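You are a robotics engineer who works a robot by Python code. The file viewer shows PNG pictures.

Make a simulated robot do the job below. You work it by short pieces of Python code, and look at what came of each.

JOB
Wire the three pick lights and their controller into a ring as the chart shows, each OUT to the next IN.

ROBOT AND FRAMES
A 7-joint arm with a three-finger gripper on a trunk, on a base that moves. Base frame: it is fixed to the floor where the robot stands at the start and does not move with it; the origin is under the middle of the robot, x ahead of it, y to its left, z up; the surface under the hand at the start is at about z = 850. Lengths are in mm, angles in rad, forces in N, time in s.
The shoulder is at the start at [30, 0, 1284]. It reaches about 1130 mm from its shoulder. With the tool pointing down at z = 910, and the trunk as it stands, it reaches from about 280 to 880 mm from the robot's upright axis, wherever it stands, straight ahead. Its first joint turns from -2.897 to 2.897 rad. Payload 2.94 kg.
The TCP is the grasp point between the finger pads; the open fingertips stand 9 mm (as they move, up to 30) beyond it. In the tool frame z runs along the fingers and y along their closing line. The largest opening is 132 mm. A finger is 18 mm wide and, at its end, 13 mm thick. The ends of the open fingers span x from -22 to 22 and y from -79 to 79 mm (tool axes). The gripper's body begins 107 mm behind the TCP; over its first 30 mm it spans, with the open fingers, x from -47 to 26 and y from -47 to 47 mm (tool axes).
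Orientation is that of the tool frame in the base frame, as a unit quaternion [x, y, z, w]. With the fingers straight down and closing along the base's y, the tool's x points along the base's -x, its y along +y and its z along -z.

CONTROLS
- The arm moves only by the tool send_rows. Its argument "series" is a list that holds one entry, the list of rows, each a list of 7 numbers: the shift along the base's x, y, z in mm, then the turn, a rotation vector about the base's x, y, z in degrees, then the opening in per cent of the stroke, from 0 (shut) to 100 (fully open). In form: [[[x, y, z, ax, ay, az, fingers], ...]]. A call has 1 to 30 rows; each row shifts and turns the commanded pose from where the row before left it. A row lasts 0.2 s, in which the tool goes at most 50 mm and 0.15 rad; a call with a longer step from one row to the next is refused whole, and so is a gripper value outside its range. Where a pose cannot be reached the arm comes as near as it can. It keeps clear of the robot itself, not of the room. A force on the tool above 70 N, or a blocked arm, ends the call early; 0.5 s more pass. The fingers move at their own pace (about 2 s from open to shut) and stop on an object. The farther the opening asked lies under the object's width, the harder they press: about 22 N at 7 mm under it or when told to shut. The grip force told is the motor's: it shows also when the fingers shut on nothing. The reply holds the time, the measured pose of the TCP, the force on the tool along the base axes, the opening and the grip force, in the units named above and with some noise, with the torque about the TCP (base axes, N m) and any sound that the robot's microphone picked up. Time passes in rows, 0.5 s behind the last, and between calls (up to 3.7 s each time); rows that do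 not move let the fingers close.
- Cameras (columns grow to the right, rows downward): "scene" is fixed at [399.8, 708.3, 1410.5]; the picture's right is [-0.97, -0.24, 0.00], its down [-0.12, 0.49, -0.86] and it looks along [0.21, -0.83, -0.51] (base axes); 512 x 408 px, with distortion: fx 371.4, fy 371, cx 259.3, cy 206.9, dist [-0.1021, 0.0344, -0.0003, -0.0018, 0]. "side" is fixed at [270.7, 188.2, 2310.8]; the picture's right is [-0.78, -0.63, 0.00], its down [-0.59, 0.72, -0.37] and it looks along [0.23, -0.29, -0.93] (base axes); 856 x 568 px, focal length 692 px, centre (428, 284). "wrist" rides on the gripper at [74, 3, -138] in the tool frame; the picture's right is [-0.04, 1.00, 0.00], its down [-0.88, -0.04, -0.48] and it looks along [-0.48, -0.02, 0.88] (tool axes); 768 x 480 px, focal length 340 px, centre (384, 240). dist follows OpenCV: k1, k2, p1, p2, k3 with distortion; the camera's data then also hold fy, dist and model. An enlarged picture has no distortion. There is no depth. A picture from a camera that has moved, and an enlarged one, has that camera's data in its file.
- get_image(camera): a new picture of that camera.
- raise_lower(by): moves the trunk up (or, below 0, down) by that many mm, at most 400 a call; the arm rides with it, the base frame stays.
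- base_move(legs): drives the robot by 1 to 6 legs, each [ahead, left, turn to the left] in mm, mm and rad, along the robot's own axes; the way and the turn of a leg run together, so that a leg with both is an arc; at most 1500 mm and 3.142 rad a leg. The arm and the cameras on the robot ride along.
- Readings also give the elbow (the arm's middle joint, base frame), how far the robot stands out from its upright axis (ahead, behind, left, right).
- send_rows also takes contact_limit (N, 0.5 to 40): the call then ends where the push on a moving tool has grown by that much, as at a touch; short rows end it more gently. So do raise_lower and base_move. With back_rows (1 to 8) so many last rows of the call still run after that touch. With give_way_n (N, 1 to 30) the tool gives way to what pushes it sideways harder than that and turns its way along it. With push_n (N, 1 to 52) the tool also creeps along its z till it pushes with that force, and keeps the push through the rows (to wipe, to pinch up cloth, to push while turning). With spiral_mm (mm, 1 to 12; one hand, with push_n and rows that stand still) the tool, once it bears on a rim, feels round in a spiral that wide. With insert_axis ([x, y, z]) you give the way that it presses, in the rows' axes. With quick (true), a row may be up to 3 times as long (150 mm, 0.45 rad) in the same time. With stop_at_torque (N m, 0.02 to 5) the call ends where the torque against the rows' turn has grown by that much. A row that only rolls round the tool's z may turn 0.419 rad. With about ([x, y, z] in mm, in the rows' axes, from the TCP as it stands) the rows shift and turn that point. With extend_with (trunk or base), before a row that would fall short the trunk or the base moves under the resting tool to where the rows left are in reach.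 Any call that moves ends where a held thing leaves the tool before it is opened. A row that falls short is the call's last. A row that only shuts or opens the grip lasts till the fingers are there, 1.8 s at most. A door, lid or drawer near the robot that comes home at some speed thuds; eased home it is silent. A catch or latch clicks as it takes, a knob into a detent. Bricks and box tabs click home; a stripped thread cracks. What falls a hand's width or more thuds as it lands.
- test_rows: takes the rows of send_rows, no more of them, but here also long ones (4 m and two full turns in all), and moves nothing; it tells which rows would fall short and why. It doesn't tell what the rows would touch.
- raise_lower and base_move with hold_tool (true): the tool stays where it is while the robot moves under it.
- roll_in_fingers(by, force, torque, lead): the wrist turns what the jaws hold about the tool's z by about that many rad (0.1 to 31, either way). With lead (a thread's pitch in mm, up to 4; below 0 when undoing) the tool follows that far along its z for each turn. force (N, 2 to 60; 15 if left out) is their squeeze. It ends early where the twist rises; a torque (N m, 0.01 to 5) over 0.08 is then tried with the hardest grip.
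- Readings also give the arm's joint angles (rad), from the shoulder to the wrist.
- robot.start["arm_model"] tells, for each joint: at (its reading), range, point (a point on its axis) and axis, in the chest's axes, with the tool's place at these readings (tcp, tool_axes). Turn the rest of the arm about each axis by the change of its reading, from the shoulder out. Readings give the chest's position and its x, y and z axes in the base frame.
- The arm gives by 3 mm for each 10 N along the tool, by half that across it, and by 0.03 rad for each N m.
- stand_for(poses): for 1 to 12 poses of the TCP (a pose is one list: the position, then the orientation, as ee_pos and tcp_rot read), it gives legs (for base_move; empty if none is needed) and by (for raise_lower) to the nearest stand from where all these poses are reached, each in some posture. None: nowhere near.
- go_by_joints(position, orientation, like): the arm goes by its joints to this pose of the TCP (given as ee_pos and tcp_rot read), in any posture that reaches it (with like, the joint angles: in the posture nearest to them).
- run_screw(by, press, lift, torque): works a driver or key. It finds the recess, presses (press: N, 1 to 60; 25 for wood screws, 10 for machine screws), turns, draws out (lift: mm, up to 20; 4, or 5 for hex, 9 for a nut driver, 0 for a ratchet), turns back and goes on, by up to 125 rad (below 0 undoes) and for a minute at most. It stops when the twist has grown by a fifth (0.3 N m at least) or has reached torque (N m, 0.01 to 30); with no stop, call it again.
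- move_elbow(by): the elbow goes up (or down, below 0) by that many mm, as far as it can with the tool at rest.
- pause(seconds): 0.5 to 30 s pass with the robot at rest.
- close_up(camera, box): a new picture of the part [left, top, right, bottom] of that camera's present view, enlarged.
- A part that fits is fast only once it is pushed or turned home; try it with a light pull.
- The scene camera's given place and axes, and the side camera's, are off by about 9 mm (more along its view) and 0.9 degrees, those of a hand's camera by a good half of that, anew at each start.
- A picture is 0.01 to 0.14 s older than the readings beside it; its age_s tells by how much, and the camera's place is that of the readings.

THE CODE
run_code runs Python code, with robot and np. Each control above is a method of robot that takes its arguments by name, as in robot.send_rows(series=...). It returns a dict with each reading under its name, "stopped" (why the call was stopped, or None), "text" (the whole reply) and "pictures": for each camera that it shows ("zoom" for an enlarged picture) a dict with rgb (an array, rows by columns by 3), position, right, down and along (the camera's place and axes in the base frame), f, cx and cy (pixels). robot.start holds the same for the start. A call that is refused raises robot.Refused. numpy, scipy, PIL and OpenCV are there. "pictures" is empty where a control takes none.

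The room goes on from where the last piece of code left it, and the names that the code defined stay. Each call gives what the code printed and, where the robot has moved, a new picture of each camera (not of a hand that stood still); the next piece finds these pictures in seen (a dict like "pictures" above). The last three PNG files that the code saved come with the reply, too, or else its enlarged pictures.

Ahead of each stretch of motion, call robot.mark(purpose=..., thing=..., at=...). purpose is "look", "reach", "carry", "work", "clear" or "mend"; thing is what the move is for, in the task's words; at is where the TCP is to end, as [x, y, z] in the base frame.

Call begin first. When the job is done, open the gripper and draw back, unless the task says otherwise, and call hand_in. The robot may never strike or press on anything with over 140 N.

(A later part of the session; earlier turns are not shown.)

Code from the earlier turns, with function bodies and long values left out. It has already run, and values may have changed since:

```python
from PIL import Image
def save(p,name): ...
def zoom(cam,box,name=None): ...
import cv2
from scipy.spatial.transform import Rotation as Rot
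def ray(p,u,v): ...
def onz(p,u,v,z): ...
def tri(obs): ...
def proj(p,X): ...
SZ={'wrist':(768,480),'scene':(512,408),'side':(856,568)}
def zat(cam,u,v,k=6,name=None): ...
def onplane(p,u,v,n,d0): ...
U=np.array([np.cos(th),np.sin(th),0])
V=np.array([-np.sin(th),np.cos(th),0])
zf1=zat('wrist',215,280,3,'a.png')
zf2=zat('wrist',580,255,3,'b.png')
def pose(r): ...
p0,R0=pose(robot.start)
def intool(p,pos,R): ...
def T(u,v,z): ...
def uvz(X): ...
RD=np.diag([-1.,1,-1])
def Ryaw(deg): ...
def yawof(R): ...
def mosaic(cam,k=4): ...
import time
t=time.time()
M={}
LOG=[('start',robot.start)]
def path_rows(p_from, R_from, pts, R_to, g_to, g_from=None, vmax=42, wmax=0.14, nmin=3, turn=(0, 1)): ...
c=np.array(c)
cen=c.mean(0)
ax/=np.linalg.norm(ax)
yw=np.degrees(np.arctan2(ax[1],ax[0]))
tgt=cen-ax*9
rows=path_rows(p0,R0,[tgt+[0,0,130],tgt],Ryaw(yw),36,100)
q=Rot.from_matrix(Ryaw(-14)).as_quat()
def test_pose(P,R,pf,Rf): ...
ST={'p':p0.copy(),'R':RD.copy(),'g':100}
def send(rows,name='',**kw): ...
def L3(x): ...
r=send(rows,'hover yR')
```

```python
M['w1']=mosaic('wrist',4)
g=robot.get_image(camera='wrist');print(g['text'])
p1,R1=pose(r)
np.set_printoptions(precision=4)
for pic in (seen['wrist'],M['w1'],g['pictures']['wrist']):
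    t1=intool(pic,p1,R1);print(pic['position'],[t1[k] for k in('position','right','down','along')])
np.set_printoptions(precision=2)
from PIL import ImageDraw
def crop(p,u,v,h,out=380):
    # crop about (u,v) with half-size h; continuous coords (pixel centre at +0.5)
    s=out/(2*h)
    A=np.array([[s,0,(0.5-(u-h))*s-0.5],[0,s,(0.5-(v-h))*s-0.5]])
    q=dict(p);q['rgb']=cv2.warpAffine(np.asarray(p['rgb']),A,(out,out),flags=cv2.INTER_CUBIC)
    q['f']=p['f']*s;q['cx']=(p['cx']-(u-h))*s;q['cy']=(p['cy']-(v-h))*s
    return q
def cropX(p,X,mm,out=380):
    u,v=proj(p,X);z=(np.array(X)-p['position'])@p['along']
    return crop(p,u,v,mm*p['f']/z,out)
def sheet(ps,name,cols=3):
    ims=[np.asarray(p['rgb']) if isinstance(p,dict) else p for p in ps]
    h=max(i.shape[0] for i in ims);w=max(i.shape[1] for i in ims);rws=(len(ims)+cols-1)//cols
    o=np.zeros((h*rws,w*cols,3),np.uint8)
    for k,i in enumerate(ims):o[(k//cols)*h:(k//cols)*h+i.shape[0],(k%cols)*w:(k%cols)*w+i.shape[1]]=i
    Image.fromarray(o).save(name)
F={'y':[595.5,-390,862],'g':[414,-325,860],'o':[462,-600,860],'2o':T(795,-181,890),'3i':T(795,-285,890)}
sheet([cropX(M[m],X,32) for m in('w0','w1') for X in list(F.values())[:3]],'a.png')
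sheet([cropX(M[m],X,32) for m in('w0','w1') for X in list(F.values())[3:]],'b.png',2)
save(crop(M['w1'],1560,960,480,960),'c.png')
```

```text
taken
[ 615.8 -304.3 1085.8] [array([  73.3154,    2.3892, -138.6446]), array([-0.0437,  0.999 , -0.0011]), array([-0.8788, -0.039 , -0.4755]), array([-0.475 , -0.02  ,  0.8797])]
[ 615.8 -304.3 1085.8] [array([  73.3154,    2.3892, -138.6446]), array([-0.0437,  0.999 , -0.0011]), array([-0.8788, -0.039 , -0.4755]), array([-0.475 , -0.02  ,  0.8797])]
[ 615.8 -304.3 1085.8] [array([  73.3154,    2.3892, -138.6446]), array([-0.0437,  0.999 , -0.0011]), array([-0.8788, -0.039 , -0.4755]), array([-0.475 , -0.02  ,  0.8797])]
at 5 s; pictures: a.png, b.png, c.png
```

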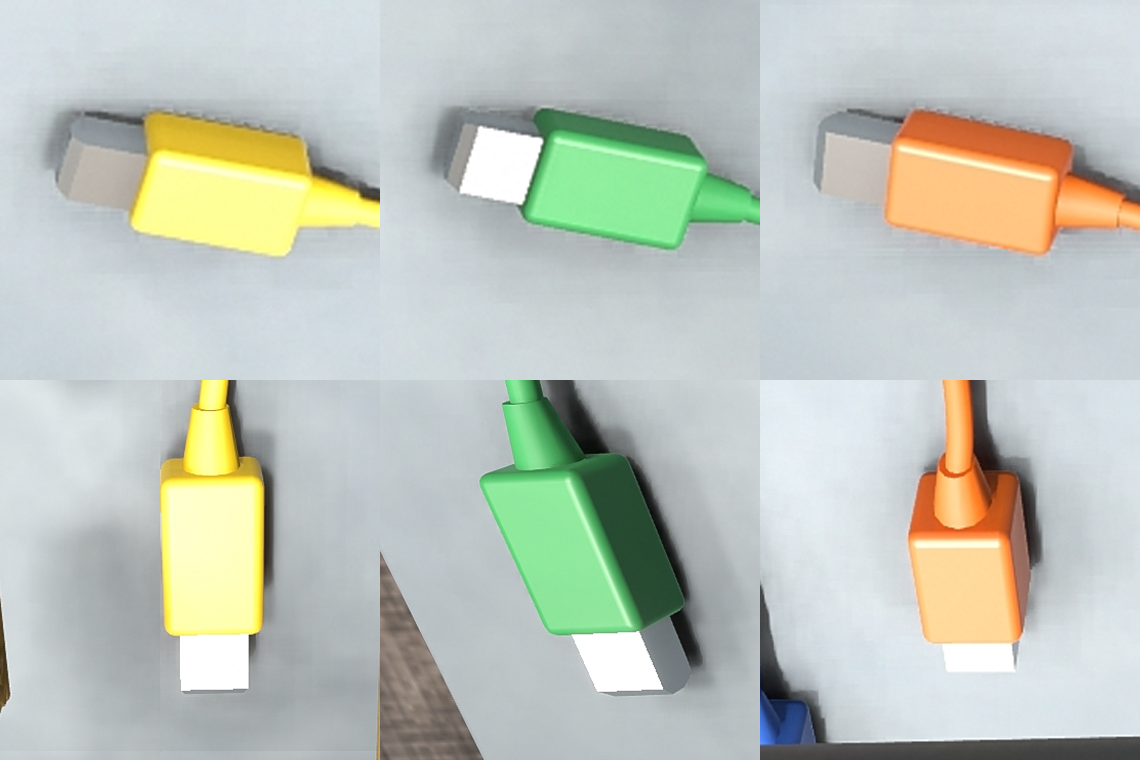

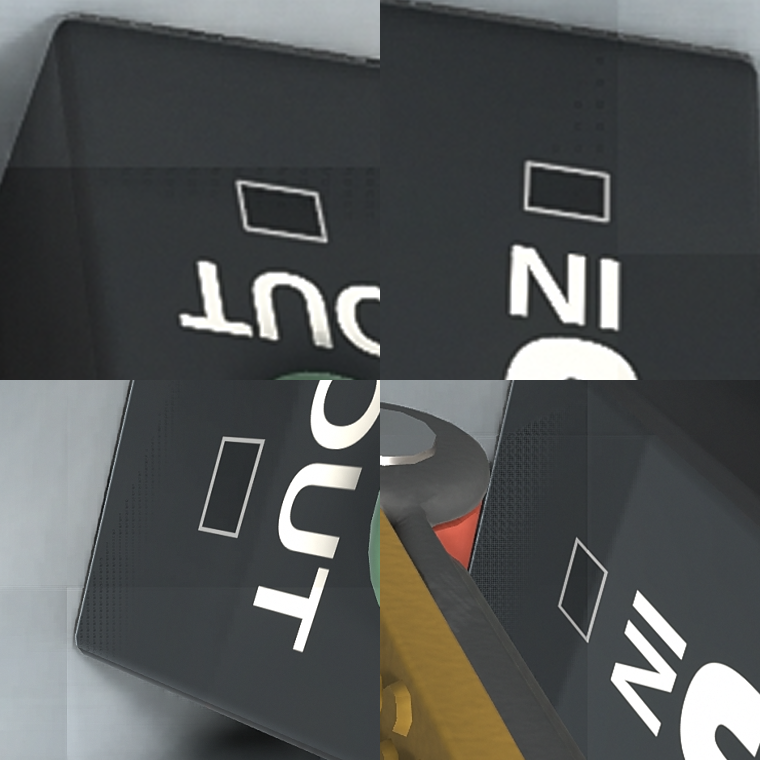

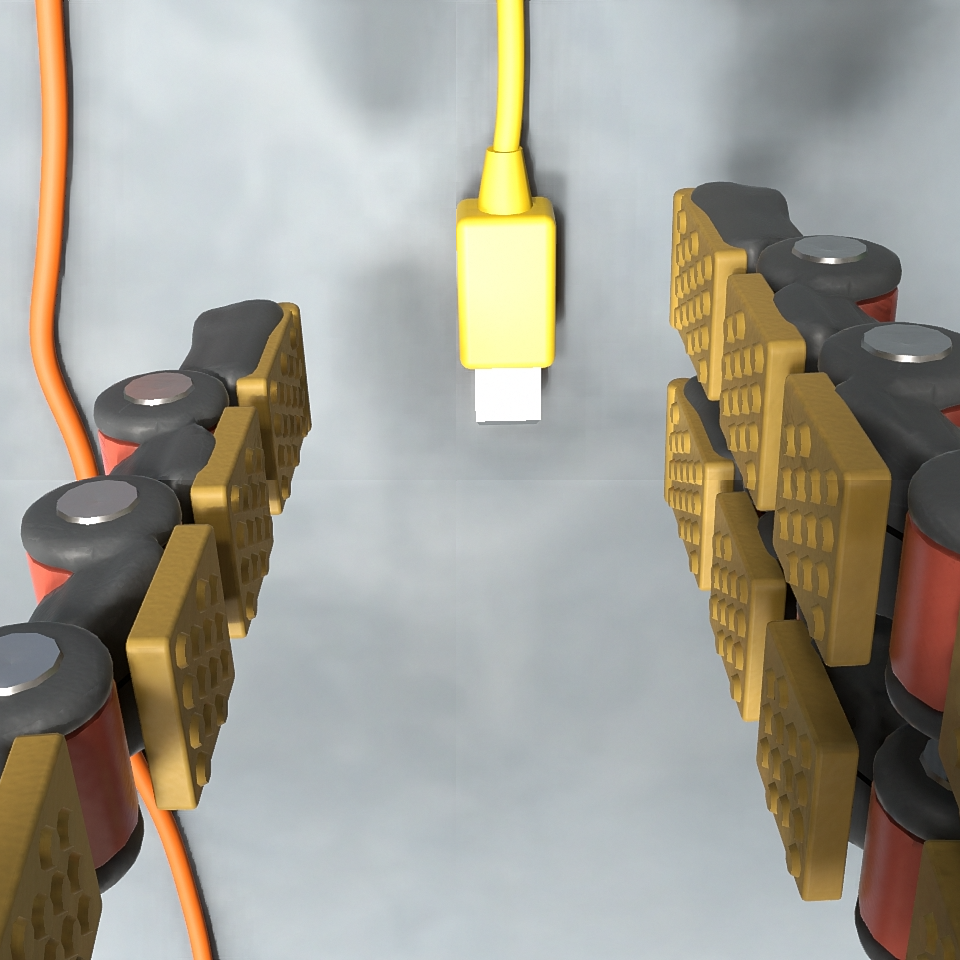

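```python
from scipy.optimize import least_squares
from scipy import ndimage as ndi
def rectify(p,O,ex,ey,hx,hy,res):
    xs=np.arange(-hx,hx+1e-6,res);ys=np.arange(-hy,hy+1e-6,res)
    X=O+xs[None,:,None]*ex+ys[:,None,None]*ey
    uv=proj(p,X.reshape(-1,3)).reshape(len(ys),len(xs),2).astype(np.float32)-0.5
    return cv2.remap(np.asarray(p['rgb']),uv[...,0],uv[...,1],cv2.INTER_CUBIC),xs,ys
Z=np.array([0,0,1.])
def find_sock(p,O,ctrl=False,rng=6):
    res=0.1
    im,xs,ys=rectify(p,O,-V,-Z,10+rng,8+rng,res)
    g=im.astype(np.float32).mean(2)
    tx,ty=np.meshgrid(np.arange(-9,9.01,res),np.arange(-7,7.01,res))
    dd=np.maximum(abs(tx)-7,abs(ty)-5)
    tm=(dd>0).astype(np.float32) if ctrl else np.exp(-dd**2/0.3).astype(np.float32)
    m=cv2.matchTemplate(g,tm,cv2.TM_CCOEFF_NORMED);i,j=np.unravel_index(m.argmax(),m.shape)
    x0=xs[j+90];y0=ys[i+70]
    def samp(x,y):return ndi.map_coordinates(g,[(y-ys[0])/res,(x-xs[0])/res],order=1)
    s=np.arange(-1.5,1.51,0.05);lines=[]
    for nx,ny,half,ln in((0,-1,5,5.3),(1,0,7,3.3),(0,1,5,5.3),(-1,0,7,3.3)):
        ts=np.linspace(-ln,ln,21);off=[]
        for t in ts:
            v=samp(x0+nx*(half+s)+abs(ny)*t,y0+ny*(half+s)+abs(nx)*t)
            if ctrl:v=np.gradient(ndi.gaussian_filter1d(v,2))
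            w=np.clip(v-(v.max()+np.median(v))/2,0,None);off.append((w*s).sum()/(w.sum()+1e-9))
        a,b=np.polyfit(ts,off,1)
        lines.append((np.array([nx-a*abs(ny),ny-a*abs(nx)]),half+b))
    cs=np.array([np.linalg.solve([lines[k-1][0],lines[k][0]],[lines[k-1][1],lines[k][1]]) for k in range(4)])+[x0,y0]
    vis=im.copy()
    for q in cs:cv2.circle(vis,(int(round((q[0]-xs[0])/res)),int(round((q[1]-ys[0])/res))),3,(255,0,0),-1)
    X=O+cs[:,:1]*-V+cs[:,1:]*-Z
    return proj(p,X),X,m.max(),vis   # corners: top+v, top-v, bottom-v, bottom+v
SV={'3o':-356,'3i':-285.5,'2o':-178,'2i':-108,'Co':25,'Ci':95,'1o':205,'1i':275}
SOBS=[];vs=[]
for m,ks in(('w0',['3o','3i','2o','2i','Co','Ci']),('w1',['2o','3i'])):
    for k in ks:
        uv,X,sc,vis=find_sock(M[m],T(795,SV[k],890),k[0]=='C',9)
        print(m,k,round(sc,2),uvz(X.mean(0)),np.linalg.norm(X[0]-X[1]),np.linalg.norm(X[1]-X[2]));vs.append(vis);SOBS.append((m,k,uv))
sheet(vs,'a.png',4)
```

```text
w0 3o 0.95 [ 795.   -355.79  889.72] 13.785215527102226 9.827867849315775
w0 3i 0.95 [ 795.   -285.5   890.46] 13.82500397844261 9.816708245452913
w0 2o 0.5 [ 795.   -168.02  891.71] 15.418751290810288 10.056012776092238
w0 2i 0.49 [795.   -97.96 892.43] 13.869160838498688 9.73223547938465
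w0 Co 0.81 [795.    24.4  893.59] 12.753664718566156 8.862100927372012
w0 Ci 0.82 [795.    93.96 894.4 ] 12.629931796552146 8.760870346860631
w1 2o 0.73 [ 795.   -167.77  894.49] 13.40386602780694 9.544037619251585
w1 3i 0.79 [ 795.   -285.86  894.55] 13.52637656851048 9.602173969644367
at 5 s; pictures: a.png
```

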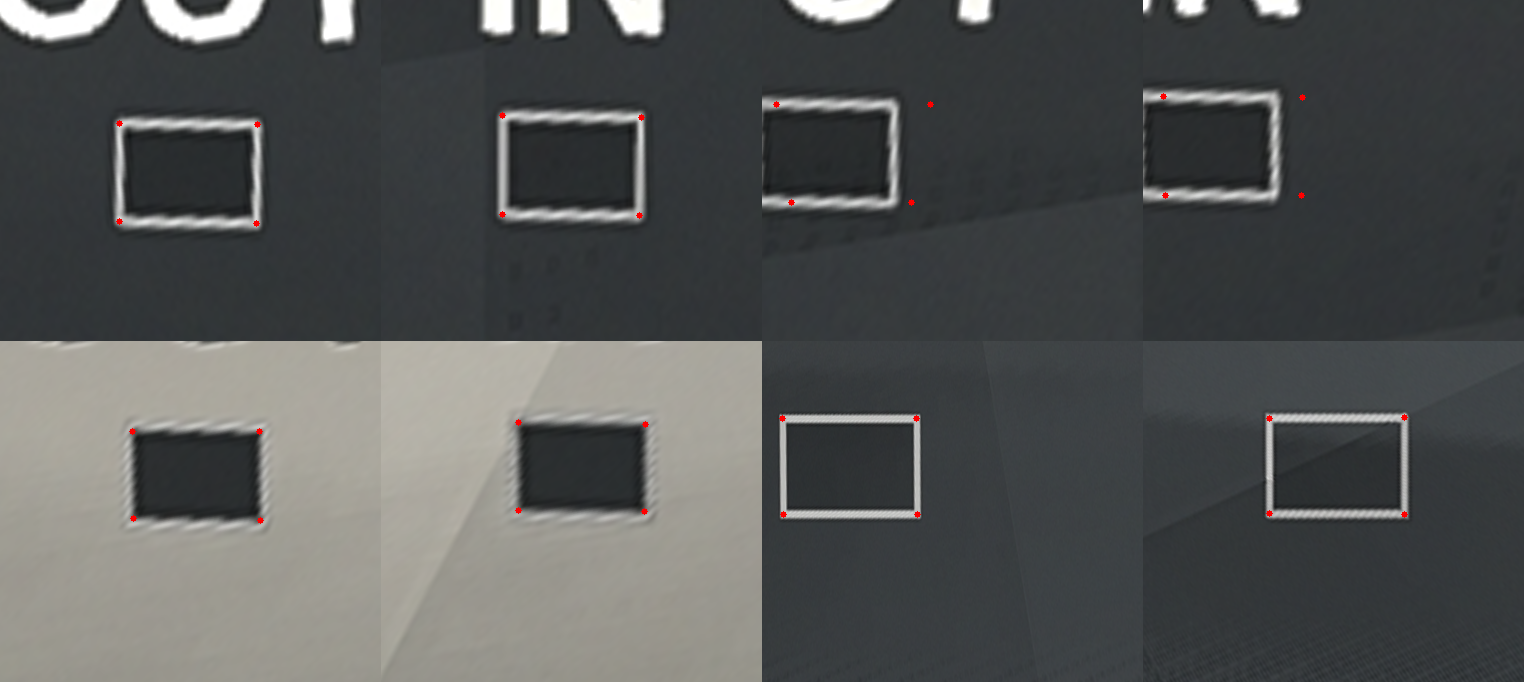

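```python
SV.update({'2o':-167,'2i':-97,'1o':215,'1i':285})
SOBS=[]
for m,ks in(('w0',['3o','3i','2o','2i','Co','Ci']),('w1',['2o','3i'])):
    for k in ks:
        uv,X,sc,vis=find_sock(M[m],T(795,SV[k],892),k[0]=='C',7)
        print(m,k,round(sc,2),uvz(X.mean(0)));SOBS.append((m,k,uv))
def back(cr,p,u,v):
    o,d=ray(cr,u,v);return proj(p,o+100*d)
POBS=[]
for m,k,a,b in[('w0','y',(79,141),(65,199)),('w1','y',(181,310),(248,308.5)),('w0','g',(94,125),(79,190)),('w1','g',(217,311),(282,310)),('w0','o',(66,134),(61,192)),('w1','o',(187,292),(254,291))]:
    cr=cropX(M[m],F[k],32)
    POBS+= [(m,k+'A',back(cr,M[m],*a)),(m,k+'B',back(cr,M[m],*b))]
def camR(p): 
    A=np.c_[p['right'],p['down'],p['along']];u_,_,vt=np.linalg.svd(A);return u_@vt
# nominal camera in tool frame
NOM=[(R0.T@(M['w0']['position']-p0),R0.T@camR(M['w0'])),(R1.T@(M['w1']['position']-p1),R1.T@camR(M['w1']))]
def nominal(): return np.mean([n[0] for n in NOM],0),Rot.from_matrix([n[1] for n in NOM]).mean().as_matrix()
CT,CR=nominal()
def corr(p,d):
    q=dict(p);Rc=camR(p);q['position']=np.array(p['position'])+Rc@d[:3]
    Rn=Rc@Rot.from_rotvec(d[3:6],degrees=True).as_matrix()
    q['right'],q['down'],q['along']=Rn.T;return q
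def toolcam(p):
    q=dict(p);q['position']=CT;q['right'],q['down'],q['along']=CR.T;return q
cf=crop(M['w1'],1560,960,480,960)
FOBS=[(0,zf1,0,-66,[(490,48),(514,148),(450,228),(412,120)]),(0,zf2,1,66,[(267,7),(247,118),(329,188),(362,63)]),(0,zf2,-1,66,[(239,165),(222,260),(293,345),(321,240)]),
(1,cf,0,-24.05,[(299,305),(311,430),(281,512),(266,378)]),(1,cf,1,24.05,[(675,190),(671,325),(708,399),(716,250)]),(1,cf,-1,24.05,[(669,380),(666,495),(699,590),(705,463)])]
def fres(d,fp):
    zt=fp[:2];hw,sp,ln=fp[2:5];out=[]
    for i,p,k,y,uv in FOBS:
        y=y+np.sign(y)*fp[5]
        X=np.array([[k*sp+hw,y,zt[i]],[k*sp-hw,y,zt[i]],[k*sp-hw,y,zt[i]-ln],[k*sp+hw,y,zt[i]-ln]])
        out.append(((proj(corr(toolcam(p),d),X)-uv)*160/p['f']).ravel())
    return np.concatenate(out)
s=least_squares(lambda x:np.r_[fres(x[:6],x[6:])/0.3,x[:3]/4,x[3:6]/0.5,(x[6]-9)/0.5,x[11]/0.5],np.r_[np.zeros(6),9,28,9,13,27,0])
print('fingers only',s.x,np.std(fres(s.x[:6],s.x[6:])))
KS=['3o','3i','2o','2i','Co','Ci'];PK=sorted({o[1] for o in POBS})
def sockc(a,u0,v,z,w,h):
    a=np.radians(a);Uu=np.array([np.cos(a),np.sin(a),0]);Vv=np.array([-np.sin(a),np.cos(a),0])
    return np.array([u0*Uu+(v+i*w/2)*Vv+(z+j*h/2)*Z for i,j in((1,1),(-1,1),(-1,-1),(1,-1))])
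def res(x,wf=1):
    d=x[:6];a,u0,z,w,h,e=x[6:12];vs=dict(zip(KS,x[12:18]));pp=dict(zip(PK,x[18:36].reshape(6,3)));out=[]
    cams={m:corr(M[m],d) for m in('w0','w1')}
    for m,k,uv in SOBS:
        ee=e if k[0]=='C' else 0
        out.append((proj(cams[m],sockc(a,u0,vs[k],z,w-ee,h-ee))-uv).ravel()/0.7)
    for m,k,uv in POBS: out.append((proj(cams[m],pp[k])-uv)/1.0)
    zz=x[20:36:3];out.append((zz-zz.mean())/0.3)
    out+=[d[:3]/4,d[3:]/0.5,wf*fres(d,x[36:])/0.5,[(x[36]-9)/0.7,x[41]/0.5]]
    return np.concatenate(out)
x0=np.r_[np.zeros(6),-14,795,892,13.6,9.6,1,[SV[k] for k in KS],np.array([F[k[0]] for k in PK]).ravel(),9,28,9,13,27,0]
for wf in(0.001,1):
    s=least_squares(res,x0,args=(wf,));x=s.x;sd=np.sqrt(np.diag(np.linalg.pinv(s.jac.T@s.jac)))
    print('d',x[:6],sd[:6],'\nplane',x[6:12],sd[6:9],'\nv',x[12:18],'\n',x[18:36].reshape(6,3),'\nfing',x[36:],'rms',np.std(s.fun))
DW=x[:6].copy()
```

```text
w0 3o 0.95 [ 795.   -355.79  889.72]
w0 3i 0.95 [ 795.   -285.5   890.46]
w0 2o 0.94 [ 795.   -165.29  891.71]
w0 2i 0.93 [795.   -95.33 892.44]
w0 Co 0.81 [795.    24.4  893.59]
w0 Ci 0.82 [795.    93.96 894.4 ]
w1 2o 0.75 [ 795.   -167.77  894.49]
w1 3i 0.79 [ 795.   -285.86  894.55]
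fingers only [-4.28  6.79  3.25  2.09  0.37 -0.14  9.01 31.55  8.79 12.79 26.17  0.79] 0.3970678492391459
d [-2.02  3.67  1.99  0.4  -0.26 -0.08] [1.95 2.06 3.54 0.06 0.21 0.39] 
plane [-14.31 794.93 890.56  13.62   9.79   0.95] [0.44 3.01 4.03] 
v [-356.01 -286.22 -166.7   -96.96   22.51   92.12] 
 [[ 401.28 -346.51  861.22]
 [ 412.57 -349.36  861.38]
 [ 449.8  -622.57  861.37]
 [ 460.81 -625.65  861.26]
 [ 583.93 -412.97  861.09]
 [ 595.38 -415.84  861.26]] 
fing [ 9.   28.27  8.79 12.77 28.28  0.  ] rms 0.24388960659877124
d [-2.4   2.11  4.56  0.4  -0.22 -0.13] [0.17 0.37 0.86 0.02 0.03 0.08] 
plane [-14.25 794.54 887.46  13.62   9.79   0.95] [0.09 0.55 0.88] 
v [-356.57 -286.79 -167.2   -97.45   22.07   91.71] 
 [[ 401.01 -346.53  858.14]
 [ 412.3  -349.36  858.3 ]
 [ 449.83 -622.59  858.29]
 [ 460.85 -625.67  858.18]
 [ 583.76 -412.81  858.  ]
 [ 595.22 -415.67  858.18]] 
fing [ 8.91 29.84  8.79 12.77 25.06  0.36] rms 0.659722941732712
at 5 s; pictures: none, as the robot has not moved
```

```python
DW=np.array([-2.2,2.8,3.4,0.4,-0.24,-0.11])
th=np.radians(-14.27);U=np.array([np.cos(th),np.sin(th),0]);V=np.array([-np.sin(th),np.cos(th),0])
w0,w1=corr(M['w0'],DW),corr(M['w1'],DW)
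B=T(792,-163,935)
cs=[cropX(w0,B,30,480),cropX(w1,B,30,480)]
zd=zat('side',423,217,12);zs=zat('scene',238,158,10)
sheet(cs,'a.png',2);sheet([zd,zs],'b.png',2)
im,xs,ys=rectify(w0,T(794.7,-132,905),-V,-Z,80,65,0.2);im2,xs,ys=rectify(w1,T(794.7,-132,905),-V,-Z,80,65,0.2);sheet([im,im2],'c.png',2)
```

```text
at 5 s; pictures: a.png, b.png, c.png
```

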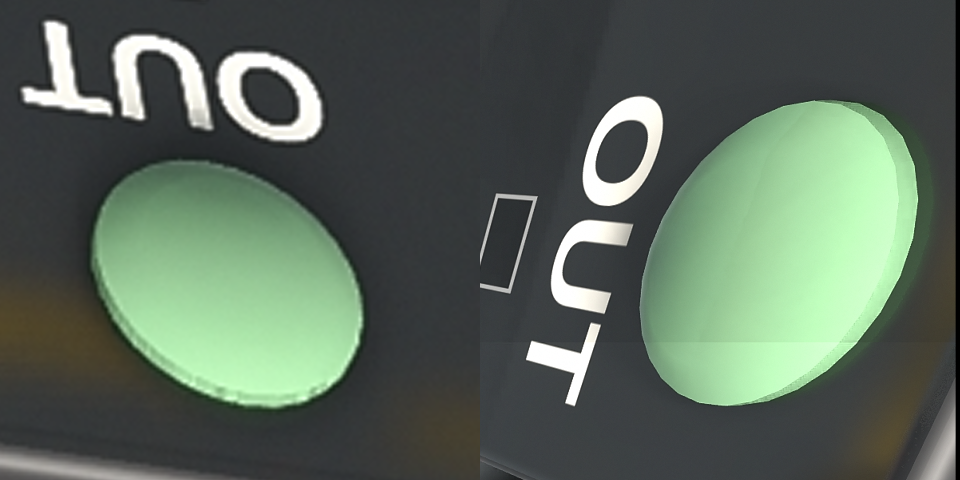

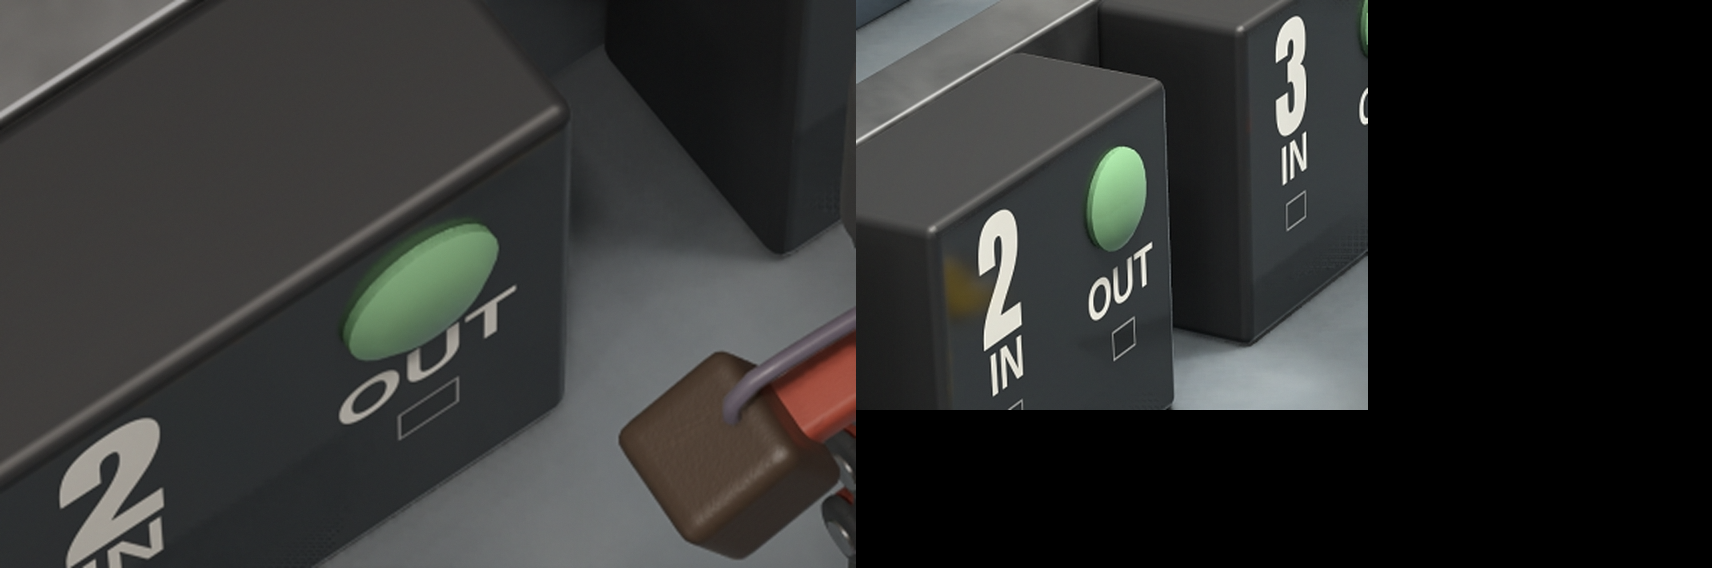

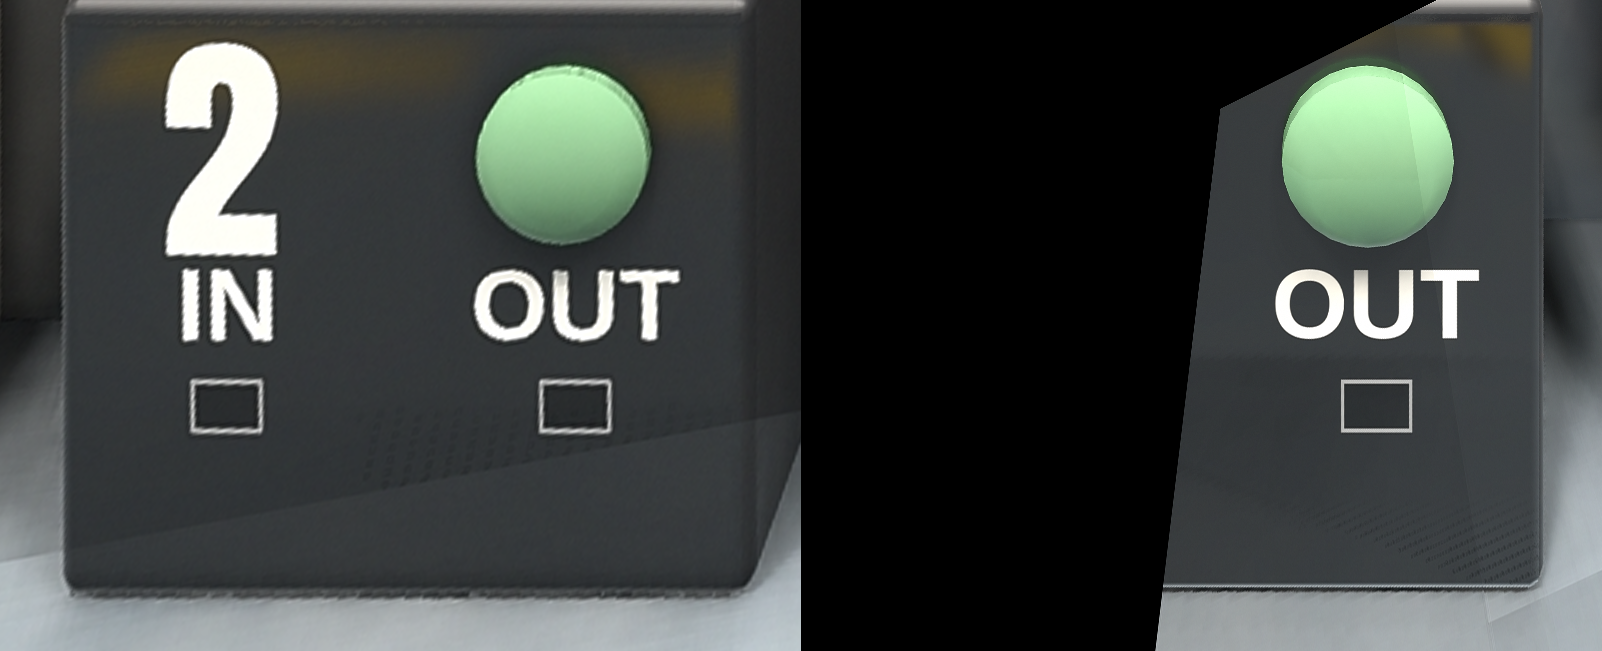

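```python
from scipy.spatial import ConvexHull
import itertools
DIM=np.array([28,18,14,1.5,13.5,12,8,2.5,1.0,4.5,3,10.])  # L W H r N w h cx cy r1 r2 l
SG=np.array(list(itertools.product((-1,1),repeat=3)))
QD=[(1,1),(-1,1),(-1,-1),(1,-1)]
def body_c(D): return SG*(D[:3]/2-D[3])+[-D[0]/2,0,0]
def nose_v(D):
    N,w,h,cx,cy=D[4:9]
    return np.array([[x,i*(w/2-e),j*(h/2-e)] for x,e in((0,0),(N-cx,0),(N,cy)) for i,j in QD])
NE=[(k,k+4) for k in range(8)]+[(4+k,4+(k+1)%4) for k in range(4)]+[(8+k,8+(k+1)%4) for k in range(4)]+[(k,(k+1)%4) for k in range(4)]
def inside(P,D,m=0.15):
    L,Wd,H,r,N,w,h,cx,cy,r1,r2,l=D
    q=np.abs(P-[-L/2,0,0])-(D[:3]/2-r);a=np.linalg.norm(np.maximum(q,0),axis=-1)<r-m
    x=P[...,0];e=np.clip((x-(N-cx))/cx,0,None)*cy
    b=(x>0)&(x<N-m)&(abs(P[...,1])<w/2-e-m)&(abs(P[...,2])<h/2-e-m)
    t=(-L-x)/l;rr=np.hypot(P[...,1],P[...,2]);c=((t>0)&(t<1)&(rr<r1+(r2-r1)*t-m))|((t>=1)&(t<3)&(rr<2.6))
    return a|b|c
def edge_list(D,o):
    C=body_c(D);d=C-o;a=d.mean(0);a/=np.linalg.norm(a);e1=np.cross(a,[0.3,0.5,0.1]);e1/=np.linalg.norm(e1);e2=np.cross(a,e1)
    hv=ConvexHull(np.c_[d@e1,d@e2]/(d@a)[:,None]).vertices
    return [('b',hv[k],hv[(k+1)%len(hv)]) for k in range(len(hv))]+[('n',i,j) for i,j in NE]+[('c',1,0),('c',-1,0)]
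def edge_seg(e,D,o):
    k,i,j=e
    if k=='n':v=nose_v(D);return v[i],v[j]
    if k=='b':
        C=body_c(D);n=np.cross(C[i]-o,C[j]-o);n/=np.linalg.norm(n)
        if n@(C[i]-C.mean(0))<0:n=-n
        return C[i]+D[3]*n,C[j]+D[3]*n
    L=D[0];r1,r2,l=D[9:12];kk=(r1-r2)/l;rho=np.hypot(o[1],o[2]);ph=np.arctan2(o[2],o[1])+i*np.arccos(np.clip((r1+kk*(o[0]+L))/rho,-1,1))
    n=np.array([0,np.cos(ph),np.sin(ph)]);return np.array([-L,0,0])+r1*n,np.array([-L-l,0,0])+r2*n
def Rpl(x): return Rot.from_euler('ZYX',x[3:6],degrees=True).as_matrix()
def match(cam,x,D,rng,occ=None):
    Rp=Rpl(x);o=Rp.T@(cam['position']-x[:3]);sc=cam['f']/((x[:3]-cam['position'])@cam['along'])
    im=np.asarray(cam['rgb']).astype(np.float32);out=[]
    s=np.arange(-rng,rng+1e-6,0.04)
    for e in edge_list(D,o):
        a,b=edge_seg(e,D,o);ln=np.linalg.norm(b-a);n_=max(2,int(ln/1.0));ts=(np.arange(n_)+0.5)/n_
        A,B=proj(cam,np.array([a,b])@Rp.T+x[:3]);dv=B-A
        if np.linalg.norm(dv)<0.8*sc:continue
        nn=np.array([-dv[1],dv[0]])/np.linalg.norm(dv);tt=[];qq=[]
        for t in ts:
            P=a+t*(b-a);dd=(o-P)/np.linalg.norm(o-P)
            if inside(P+np.arange(0.2,45,0.3)[:,None]*dd,D).any():continue
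            Pw=Rp@P+x[:3]
            if occ is not None and occ(Pw):continue
            uv=proj(cam,Pw);pts=uv+s[:,None]*sc*nn
            if pts.min()<1 or pts[:,0].max()>im.shape[1]-1 or pts[:,1].max()>im.shape[0]-1:continue
            v=np.stack([ndi.map_coordinates(im[...,c],[pts[:,1]-0.5,pts[:,0]-0.5],order=1) for c in range(3)],1)
            if e[0]!='n':v=v-0.85*v.mean(1,keepdims=True)
            g=np.linalg.norm(ndi.gaussian_filter1d(v,2,axis=0,order=1,mode='nearest'),axis=1);i=g.argmax()
            if g[i]<1.5 or i<2 or i>len(s)-3:continue
            tt.append(t);qq.append(pts[i])
        if tt:out.append((e,np.array(tt),np.array(qq),nn,sc))
    return out
def mres(cam,x,D,ms):
    Rp=Rpl(x);o=Rp.T@(cam['position']-x[:3]);out=[]
    for e,tt,qq,nn,sc in ms:
        a,b=edge_seg(e,D,o);P=(a+tt[:,None]*(b-a))@Rp.T+x[:3]
        out.append(np.atleast_1d((np.atleast_2d(proj(cam,P))-qq)@nn/sc))
    return np.concatenate(out)
def overlay(cam,x,D=None,ms=None):
    D=DIM if D is None else D
    im=np.ascontiguousarray(cam['rgb']).copy();Rp=Rpl(x);o=Rp.T@(cam['position']-x[:3])
    for e in edge_list(D,o):
        a,b=edge_seg(e,D,o)
        for t in np.linspace(0,1,max(3,int(np.linalg.norm(b-a)*1.2))):
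            P=a+t*(b-a);dd=(o-P)/np.linalg.norm(o-P)
            if inside(P+np.arange(0.2,45,0.3)[:,None]*dd,D).any():continue
            u,v=proj(cam,Rp@P+x[:3])-0.5;cv2.circle(im,(int(u*16),int(v*16)),16,(255,0,255),-1,cv2.LINE_AA,4)
    return im
XS={'y':np.array([592.3,-403.5,856,-104,0,0]),'g':np.array([409.3,-337.2,856,-104,0,0]),'o':np.array([458.2,-613.5,856,-105,0,0])}
CS={k:[cropX(w,x[:3]-5*Rpl(x)[:,0],30,480) for w in(w0,w1)] for k,x in XS.items()}
D0=DIM.copy()
for rng in(1.5,0.9,0.6,0.5):
    MS={k:[match(c_,XS[k],DIM,rng) for c_ in CS[k]] for k in XS}
    def f(y):
        D=y[:12];out=[(D-D0)/1.5]
        for n,k in enumerate(XS):
            x=np.r_[y[12+4*n:16+4*n],0,0]
            out+=[mres(c_,x,D,m)/0.15 for c_,m in zip(CS[k],MS[k])]
        return np.concatenate(out)
    s=least_squares(f,np.r_[DIM,np.concatenate([XS[k][:4] for k in XS])],loss='soft_l1')
    DIM=s.x[:12]
    for n,k in enumerate(XS):XS[k]=np.r_[s.x[12+4*n:16+4*n],0,0]
    print(DIM,np.median(abs(s.fun))*0.15)
print(XS)
sheet([overlay(CS[k][i],XS[k]) for i in(0,1) for k in XS],'a.png')
```

```text
[27.57 16.67 13.65  1.41 13.06 11.94  8.04  1.73  1.23  4.66  3.17  9.06] 0.10775625902260111
[27.61 16.68 13.54  1.37 12.92 11.94  8.03  1.7   1.17  4.7   3.01 10.01] 0.08855597050310206
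[27.6  16.68 13.49  1.33 12.93 11.92  8.04  1.73  1.19  4.71  3.01 10.01] 0.0834333855153076
[27.62 16.68 13.51  1.35 12.94 11.92  8.05  1.76  1.24  4.71  3.01 10.  ] 0.09427324458455989
{'y': array([ 592.53, -403.13,  856.02, -104.7 ,    0.  ,    0.  ]), 'g': array([ 409.7 , -336.97,  855.6 , -103.98,    0.  ,    0.  ]), 'o': array([ 458.42, -613.36,  855.68, -105.87,    0.  ,    0.  ])}
at 5 s; pictures: a.png
```

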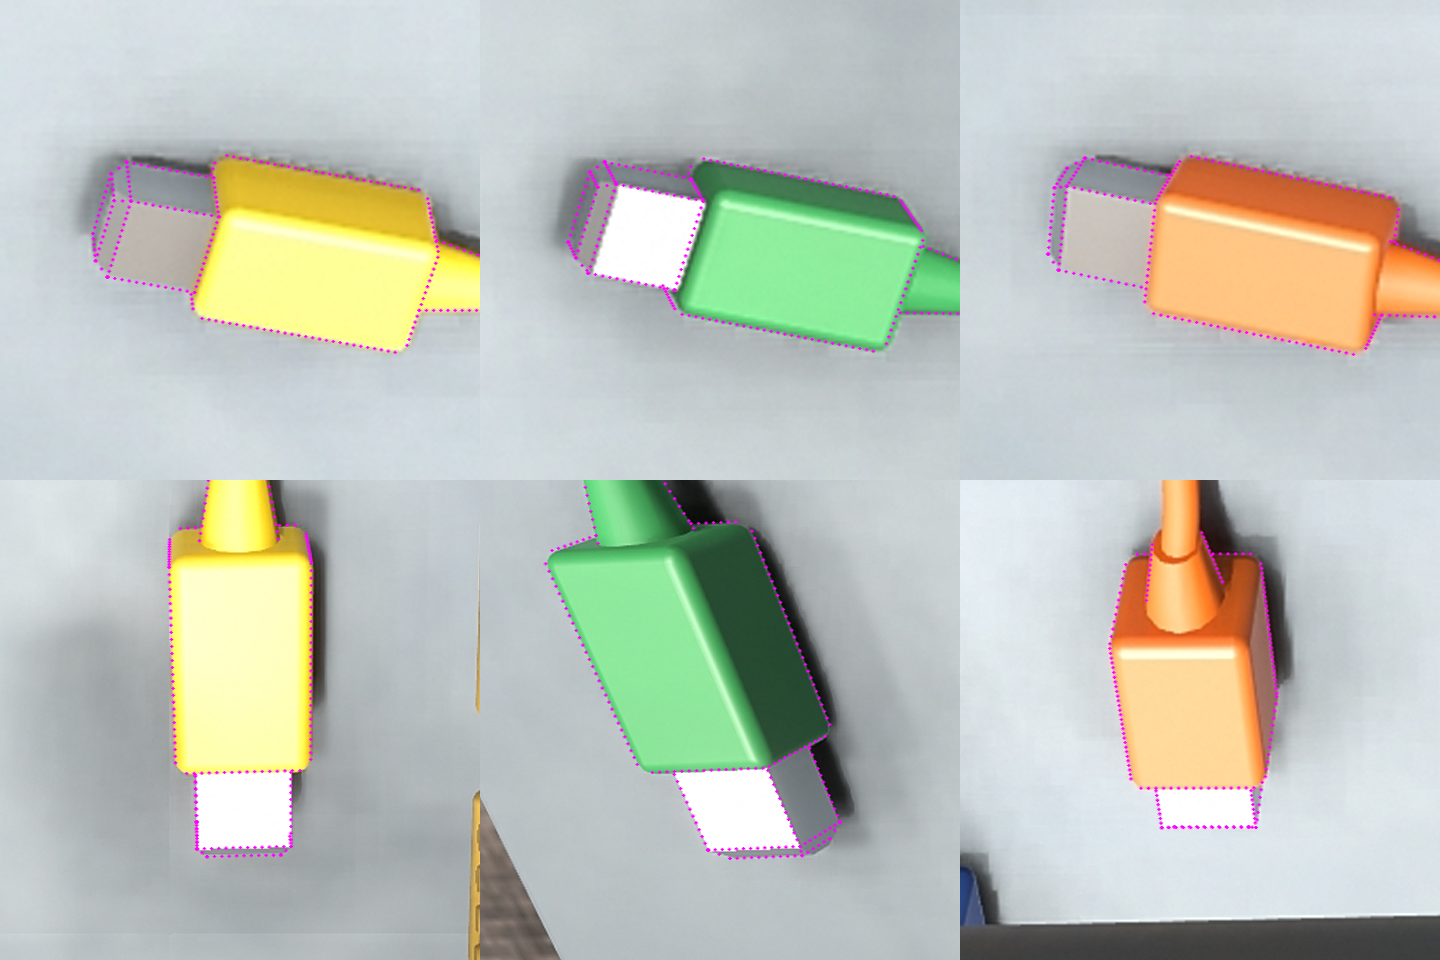

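```python
TILT=7.
def RT(t=TILT):
    t=np.radians(t);return np.array([[-np.cos(t),0,np.sin(t)],[0,1,0],[-np.sin(t),0,-np.cos(t)]])
def grasp_pose(x,back=25.8,up=27.4):
    Rp=Rpl(np.r_[x[:4],0,0]);return x[:3]+Rp@[-back,0,up],Rp@RT()
def now(add=True):
    # tool pose from the wrist camera's data (finer than the readings)
    global CT,CR
    pic=robot.get_image(camera='wrist')['pictures']['wrist'];pm,Rm=pose(LOG[-1][1])
    if add and ST.get('n')!=len(LOG):
        NOM.append((Rm.T@(pic['position']-pm),Rm.T@camR(pic)));ST['n']=len(LOG)
    R=camR(pic)@CR.T;return pic['position']-R@CT,R,pic
ST['n']=len(LOG)
pc,Rc,_=now()
G,RG=grasp_pose(XS['y']);print(uvz(G),uvz(pc))
rows=path_rows(pc,Rc,[G+[0,0,35],G],RG,27,36,vmax=20,turn=(0,0.8))
robot.mark(purpose='reach',thing='yellow lead, first plug',at=L3(G))
r=send(rows,'down yR')
pc,Rc,pic=now();print('err',uvz(pc-G),Rot.from_matrix(Rc@RG.T).as_rotvec(degrees=True),NOM[-1][0])
```

```text
[ 673.81 -218.84  883.42] [ 669.75 -217.62  947.63]
time: 6.1
ee_pos: [599.2, -378.4, 882.1]
tcp_rot: [0.79, 0.611, -0.047, 0.036]
wrist_force: [0.0, -0.3, -0.1]
moment: [0.0, 0.02, -0.01]
gripper_width: 35.7
finger_force: 0.0
joint angles: [0.543, 0.82, 0.457, 1.227, -0.199, 0.609, 1.445]
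elbow: [363.2, -197.3, 1459.7]
joints allow a turn about the tool's z of: [1.571, -4.363]
trunk travel left (down, up): [-347.0, 193.0]
robot x, y, heading: [-0.4, 0.6, 0.005]
stands out: [672.0, 270.0, 270.0, 414.0]
chest position: [7.3, -2.0, 1282.5]
chest axes: [[1.0, 0.0, -0.0055], [0.0, 1.0, 0.0021], [0.0055, -0.0021, 1.0]]
uvz [ 673.98 -219.03  882.1 ] cmd [ 676.12 -218.82  880.79] rot err deg [0.04 0.12 0.11] stopped None
err [ 0.25 -1.27 -1.08] [0.25 0.21 0.04] [  72.66    3.07 -138.66]
at 6 s; pictures: scene, wrist, side
```

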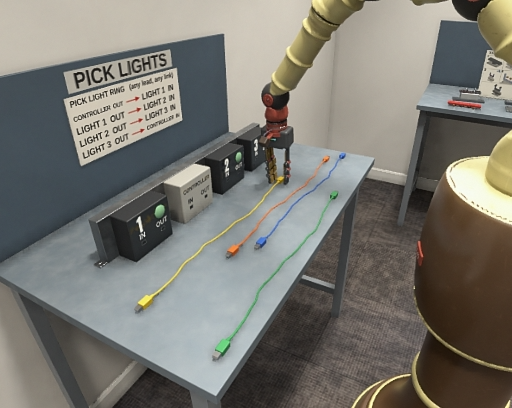

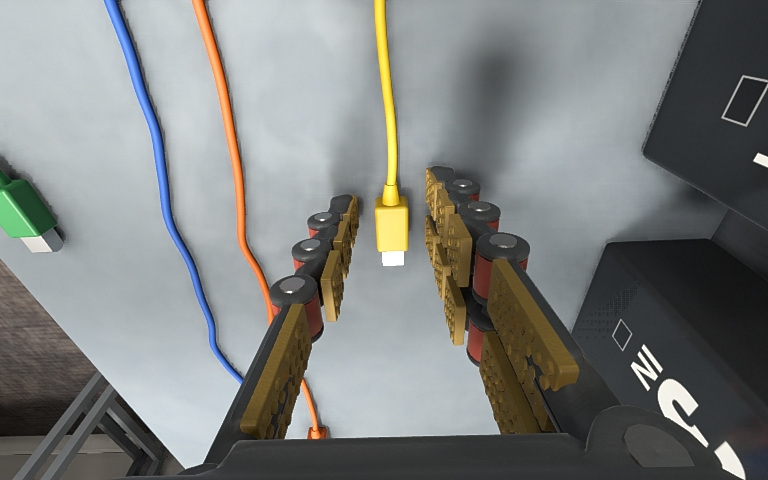

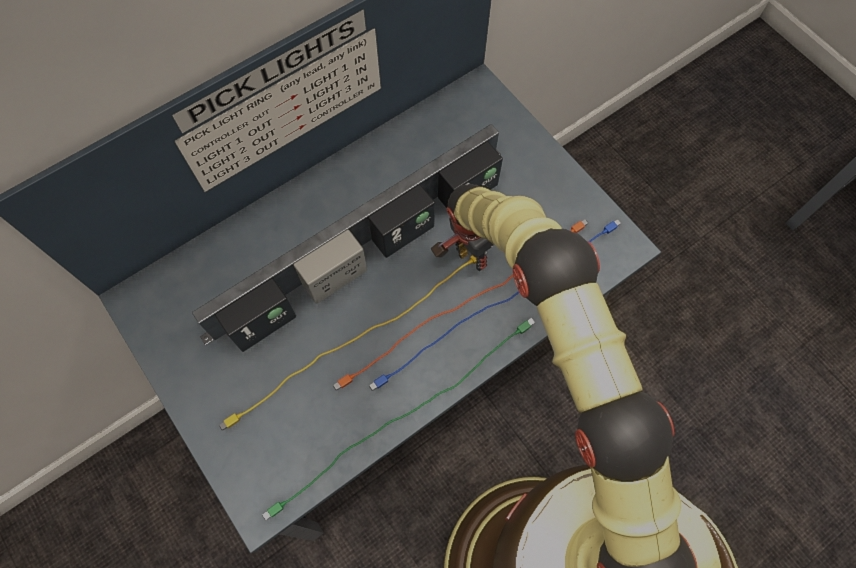

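```python
def wz(X,k=6,pic=None):
    pic=pic or robot.get_image(camera='wrist')['pictures']['wrist']
    u,v=proj(corr(pic,DW),X);return zat('wrist',u,v,k)
def fit_plug(cams,x0,sig,rngs=(1.5,0.9,0.5),occ=None,xp=None):
    x=np.array(x0,float);sig=np.array(sig,float);xp=x.copy() if xp is None else xp
    for rng in rngs:
        ms=[match(c_,x,DIM,rng,occ) for c_ in cams]
        s=least_squares(lambda y:np.concatenate([(y-xp)/sig]+[mres(c_,y,DIM,m)/0.15 for c_,m in zip(cams,ms)]),x,loss='soft_l1',f_scale=1.5);x=s.x
    return x,np.median(abs(s.fun))*0.15,len(s.fun)
zz=wz(XS['y'][:3]-12*Rpl(XS['y'])[:,0],3.6);M['w2p']=zz;cz=corr(zz,DW)
x,e,n=fit_plug([cz],XS['y'],[3,3,0.01,3,0.01,0.01]);print(x,e,n,XS['y'])
x2,e,n=fit_plug([cz],XS['y'],[3,3,3,3,0.01,0.01]);print(x2,e,n)
im=overlay(cz,x)
for k,y in((0,-17.85),(1,17.85),(-1,17.85)):
    for hx in(9,-9):
        u,v=proj(cz,pc+Rc@[13*k+hx,y,29.5]);cv2.circle(im,(int(u),int(v)),2,(255,0,0),-1)
Image.fromarray(im).resize((1536,960),Image.BICUBIC).save('a.png')
SV.update({'3o':-356.3,'3i':-286.5,'2o':-167,'2i':-97.2,'Co':22.3,'Ci':91.9})
for k in('2o','3i'):
    z_=wz(T(794.7,SV[k],889),4);M['w2'+k]=z_
    uv,X,sc,vis=find_sock(corr(z_,DW),T(794.7,SV[k],889),False,5);SOBS.append(('w2'+k,k,uv));print(k,sc,uvz(X.mean(0)))
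    for m in(w0,w1):print('   ',uvz(find_sock(m,T(794.7,SV[k],889),False,5)[1].mean(0)))
zs=zat('scene',279,176,10,'b.png')
```

```text
[ 592.43 -403.96  856.02 -104.84    0.     -0.  ] 0.04106968786251172 157 [ 592.53 -403.13  856.02 -104.7     0.      0.  ]
[ 592.36 -404.24  855.6  -104.83    0.     -0.  ] 0.05503182954218613 161
2o 0.7884967 [ 794.7  -167.97  888.69]
    [ 794.7  -166.97  888.79]
    [ 794.7  -167.03  888.88]
3i 0.8661566 [ 794.7  -287.43  888.6 ]
    [ 794.7  -286.55  888.75]
    [ 794.7  -286.56  888.89]
at 6 s; pictures: a.png, b.png
```

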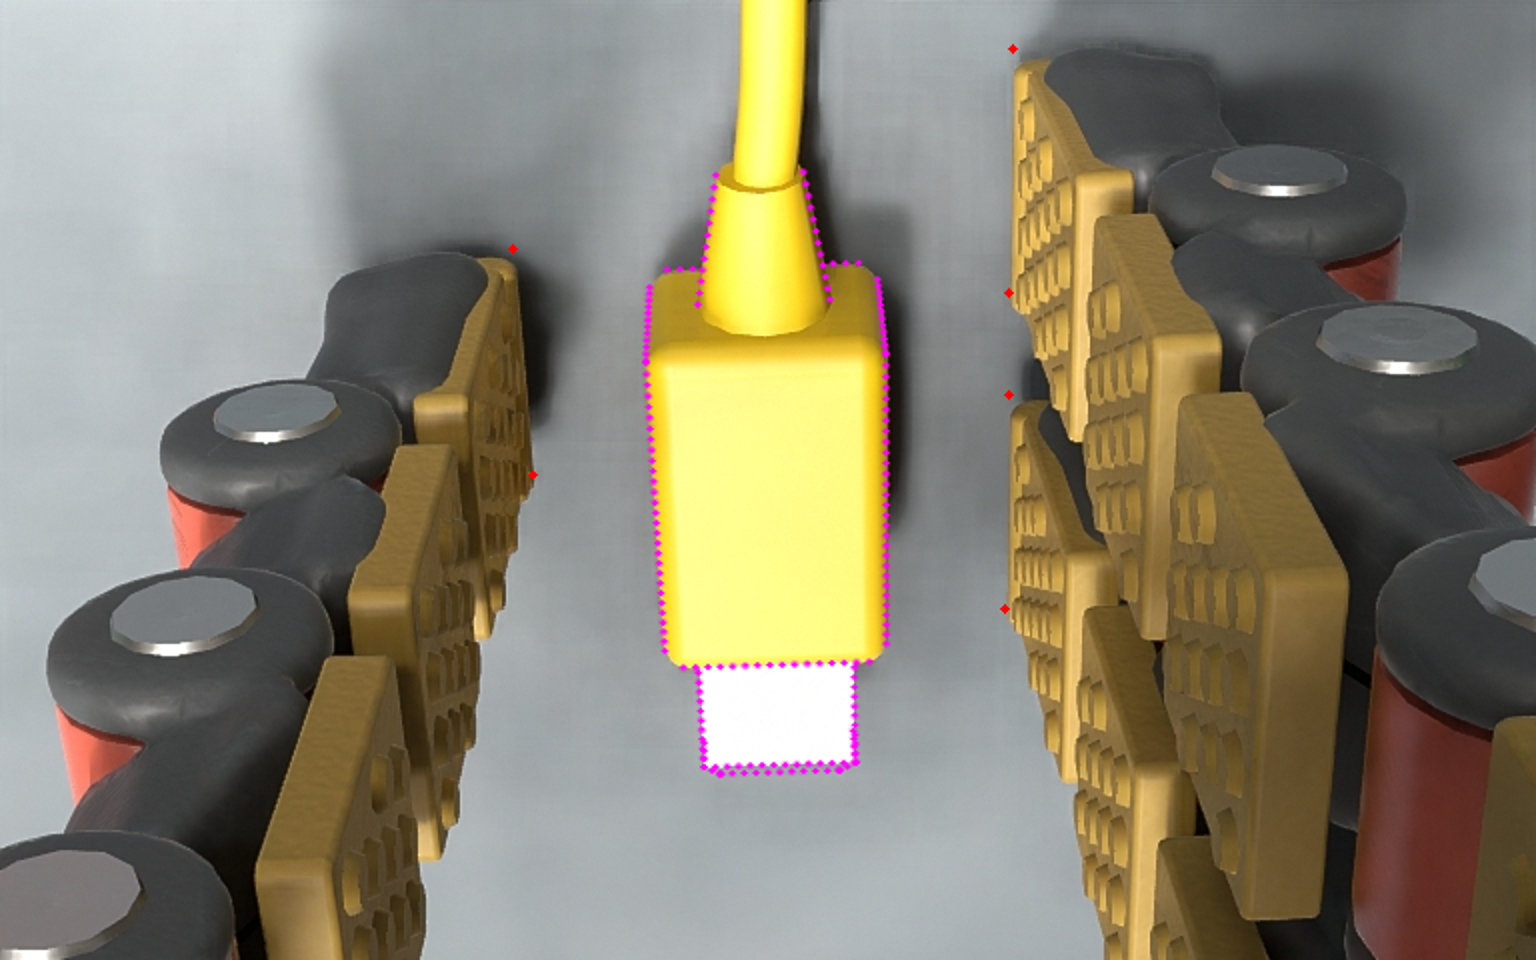

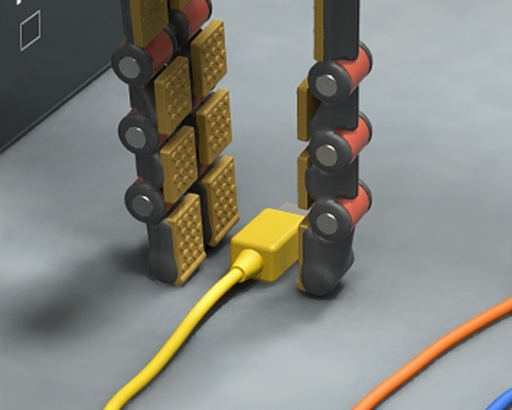

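```python
def row(d=(0,0,0),g=None,rv=(0,0,0)): return [float(a) for a in(*d,*rv,ST['g'] if g is None else g)]
def to_tool(x,p,R):
    return R.T@(x[:3]-p),R.T@Rpl(x)
def from_tool(h,p,R):
    return np.r_[p+R@h[0],Rot.from_matrix(R@h[1]).as_euler('ZYX',degrees=True)]
xt=x.copy()
r=send([row(0.8*V,20),row(g=0),row(g=0)],'close yR')
pc,Rc,pic=now();print('err',uvz(pc-G),Rot.from_matrix(Rc@RG.T).as_rotvec(degrees=True),NOM[-1][0])
zz=wz(xt[:3]-12*Rpl(xt)[:,0],5);cz=corr(zz,DW)
x,e,n=fit_plug([cz],xt,[2,2,0.5,3,2,2]);print(x,e,n)
HP=to_tool(x,pc,Rc);print(HP[0])
sheet([cz,overlay(cz,x)],'a.png',2)
zs=zat('scene',279,176,10,'b.png')
```

```text
time: 7.9
ee_pos: [599.2, -377.9, 881.9]
tcp_rot: [0.79, 0.61, -0.048, 0.033]
wrist_force: [-0.7, 0.6, -0.1]
mean force: [-0.43, -0.1, 0.05]
moment: [0.02, -0.02, -0.02]
gripper_width: 17.0
finger_force: 21.7
joint angles: [0.543, 0.822, 0.457, 1.225, -0.197, 0.613, 1.443]
elbow: [359.8, -203.2, 1462.2]
joints allow a turn about the tool's z of: [1.571, -4.363]
trunk travel left (down, up): [-347.0, 193.0]
robot x, y, heading: [-0.4, 0.6, 0.005]
stands out: [673.0, 270.0, 270.0, 414.0]
chest position: [7.3, -2.1, 1282.5]
chest axes: [[1.0, 0.0, -0.0055], [0.0, 1.0, 0.0022], [0.0055, -0.0022, 1.0]]
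uvz [ 673.86 -218.54  881.9 ] cmd [ 676.12 -218.02  880.79] rot err deg [ 0.23  0.42 -0.  ] stopped None
err [ 0.19 -0.82 -1.3 ] [0.36 0.32 0.04] [  72.72    2.5  -138.6 ]
[ 592.31 -404.35  855.23 -104.97    1.06    1.46] 0.0675024151964558 170
[-22.88   0.07  29.78]
at 8 s; pictures: scene, wrist, side, a.png, b.png
```

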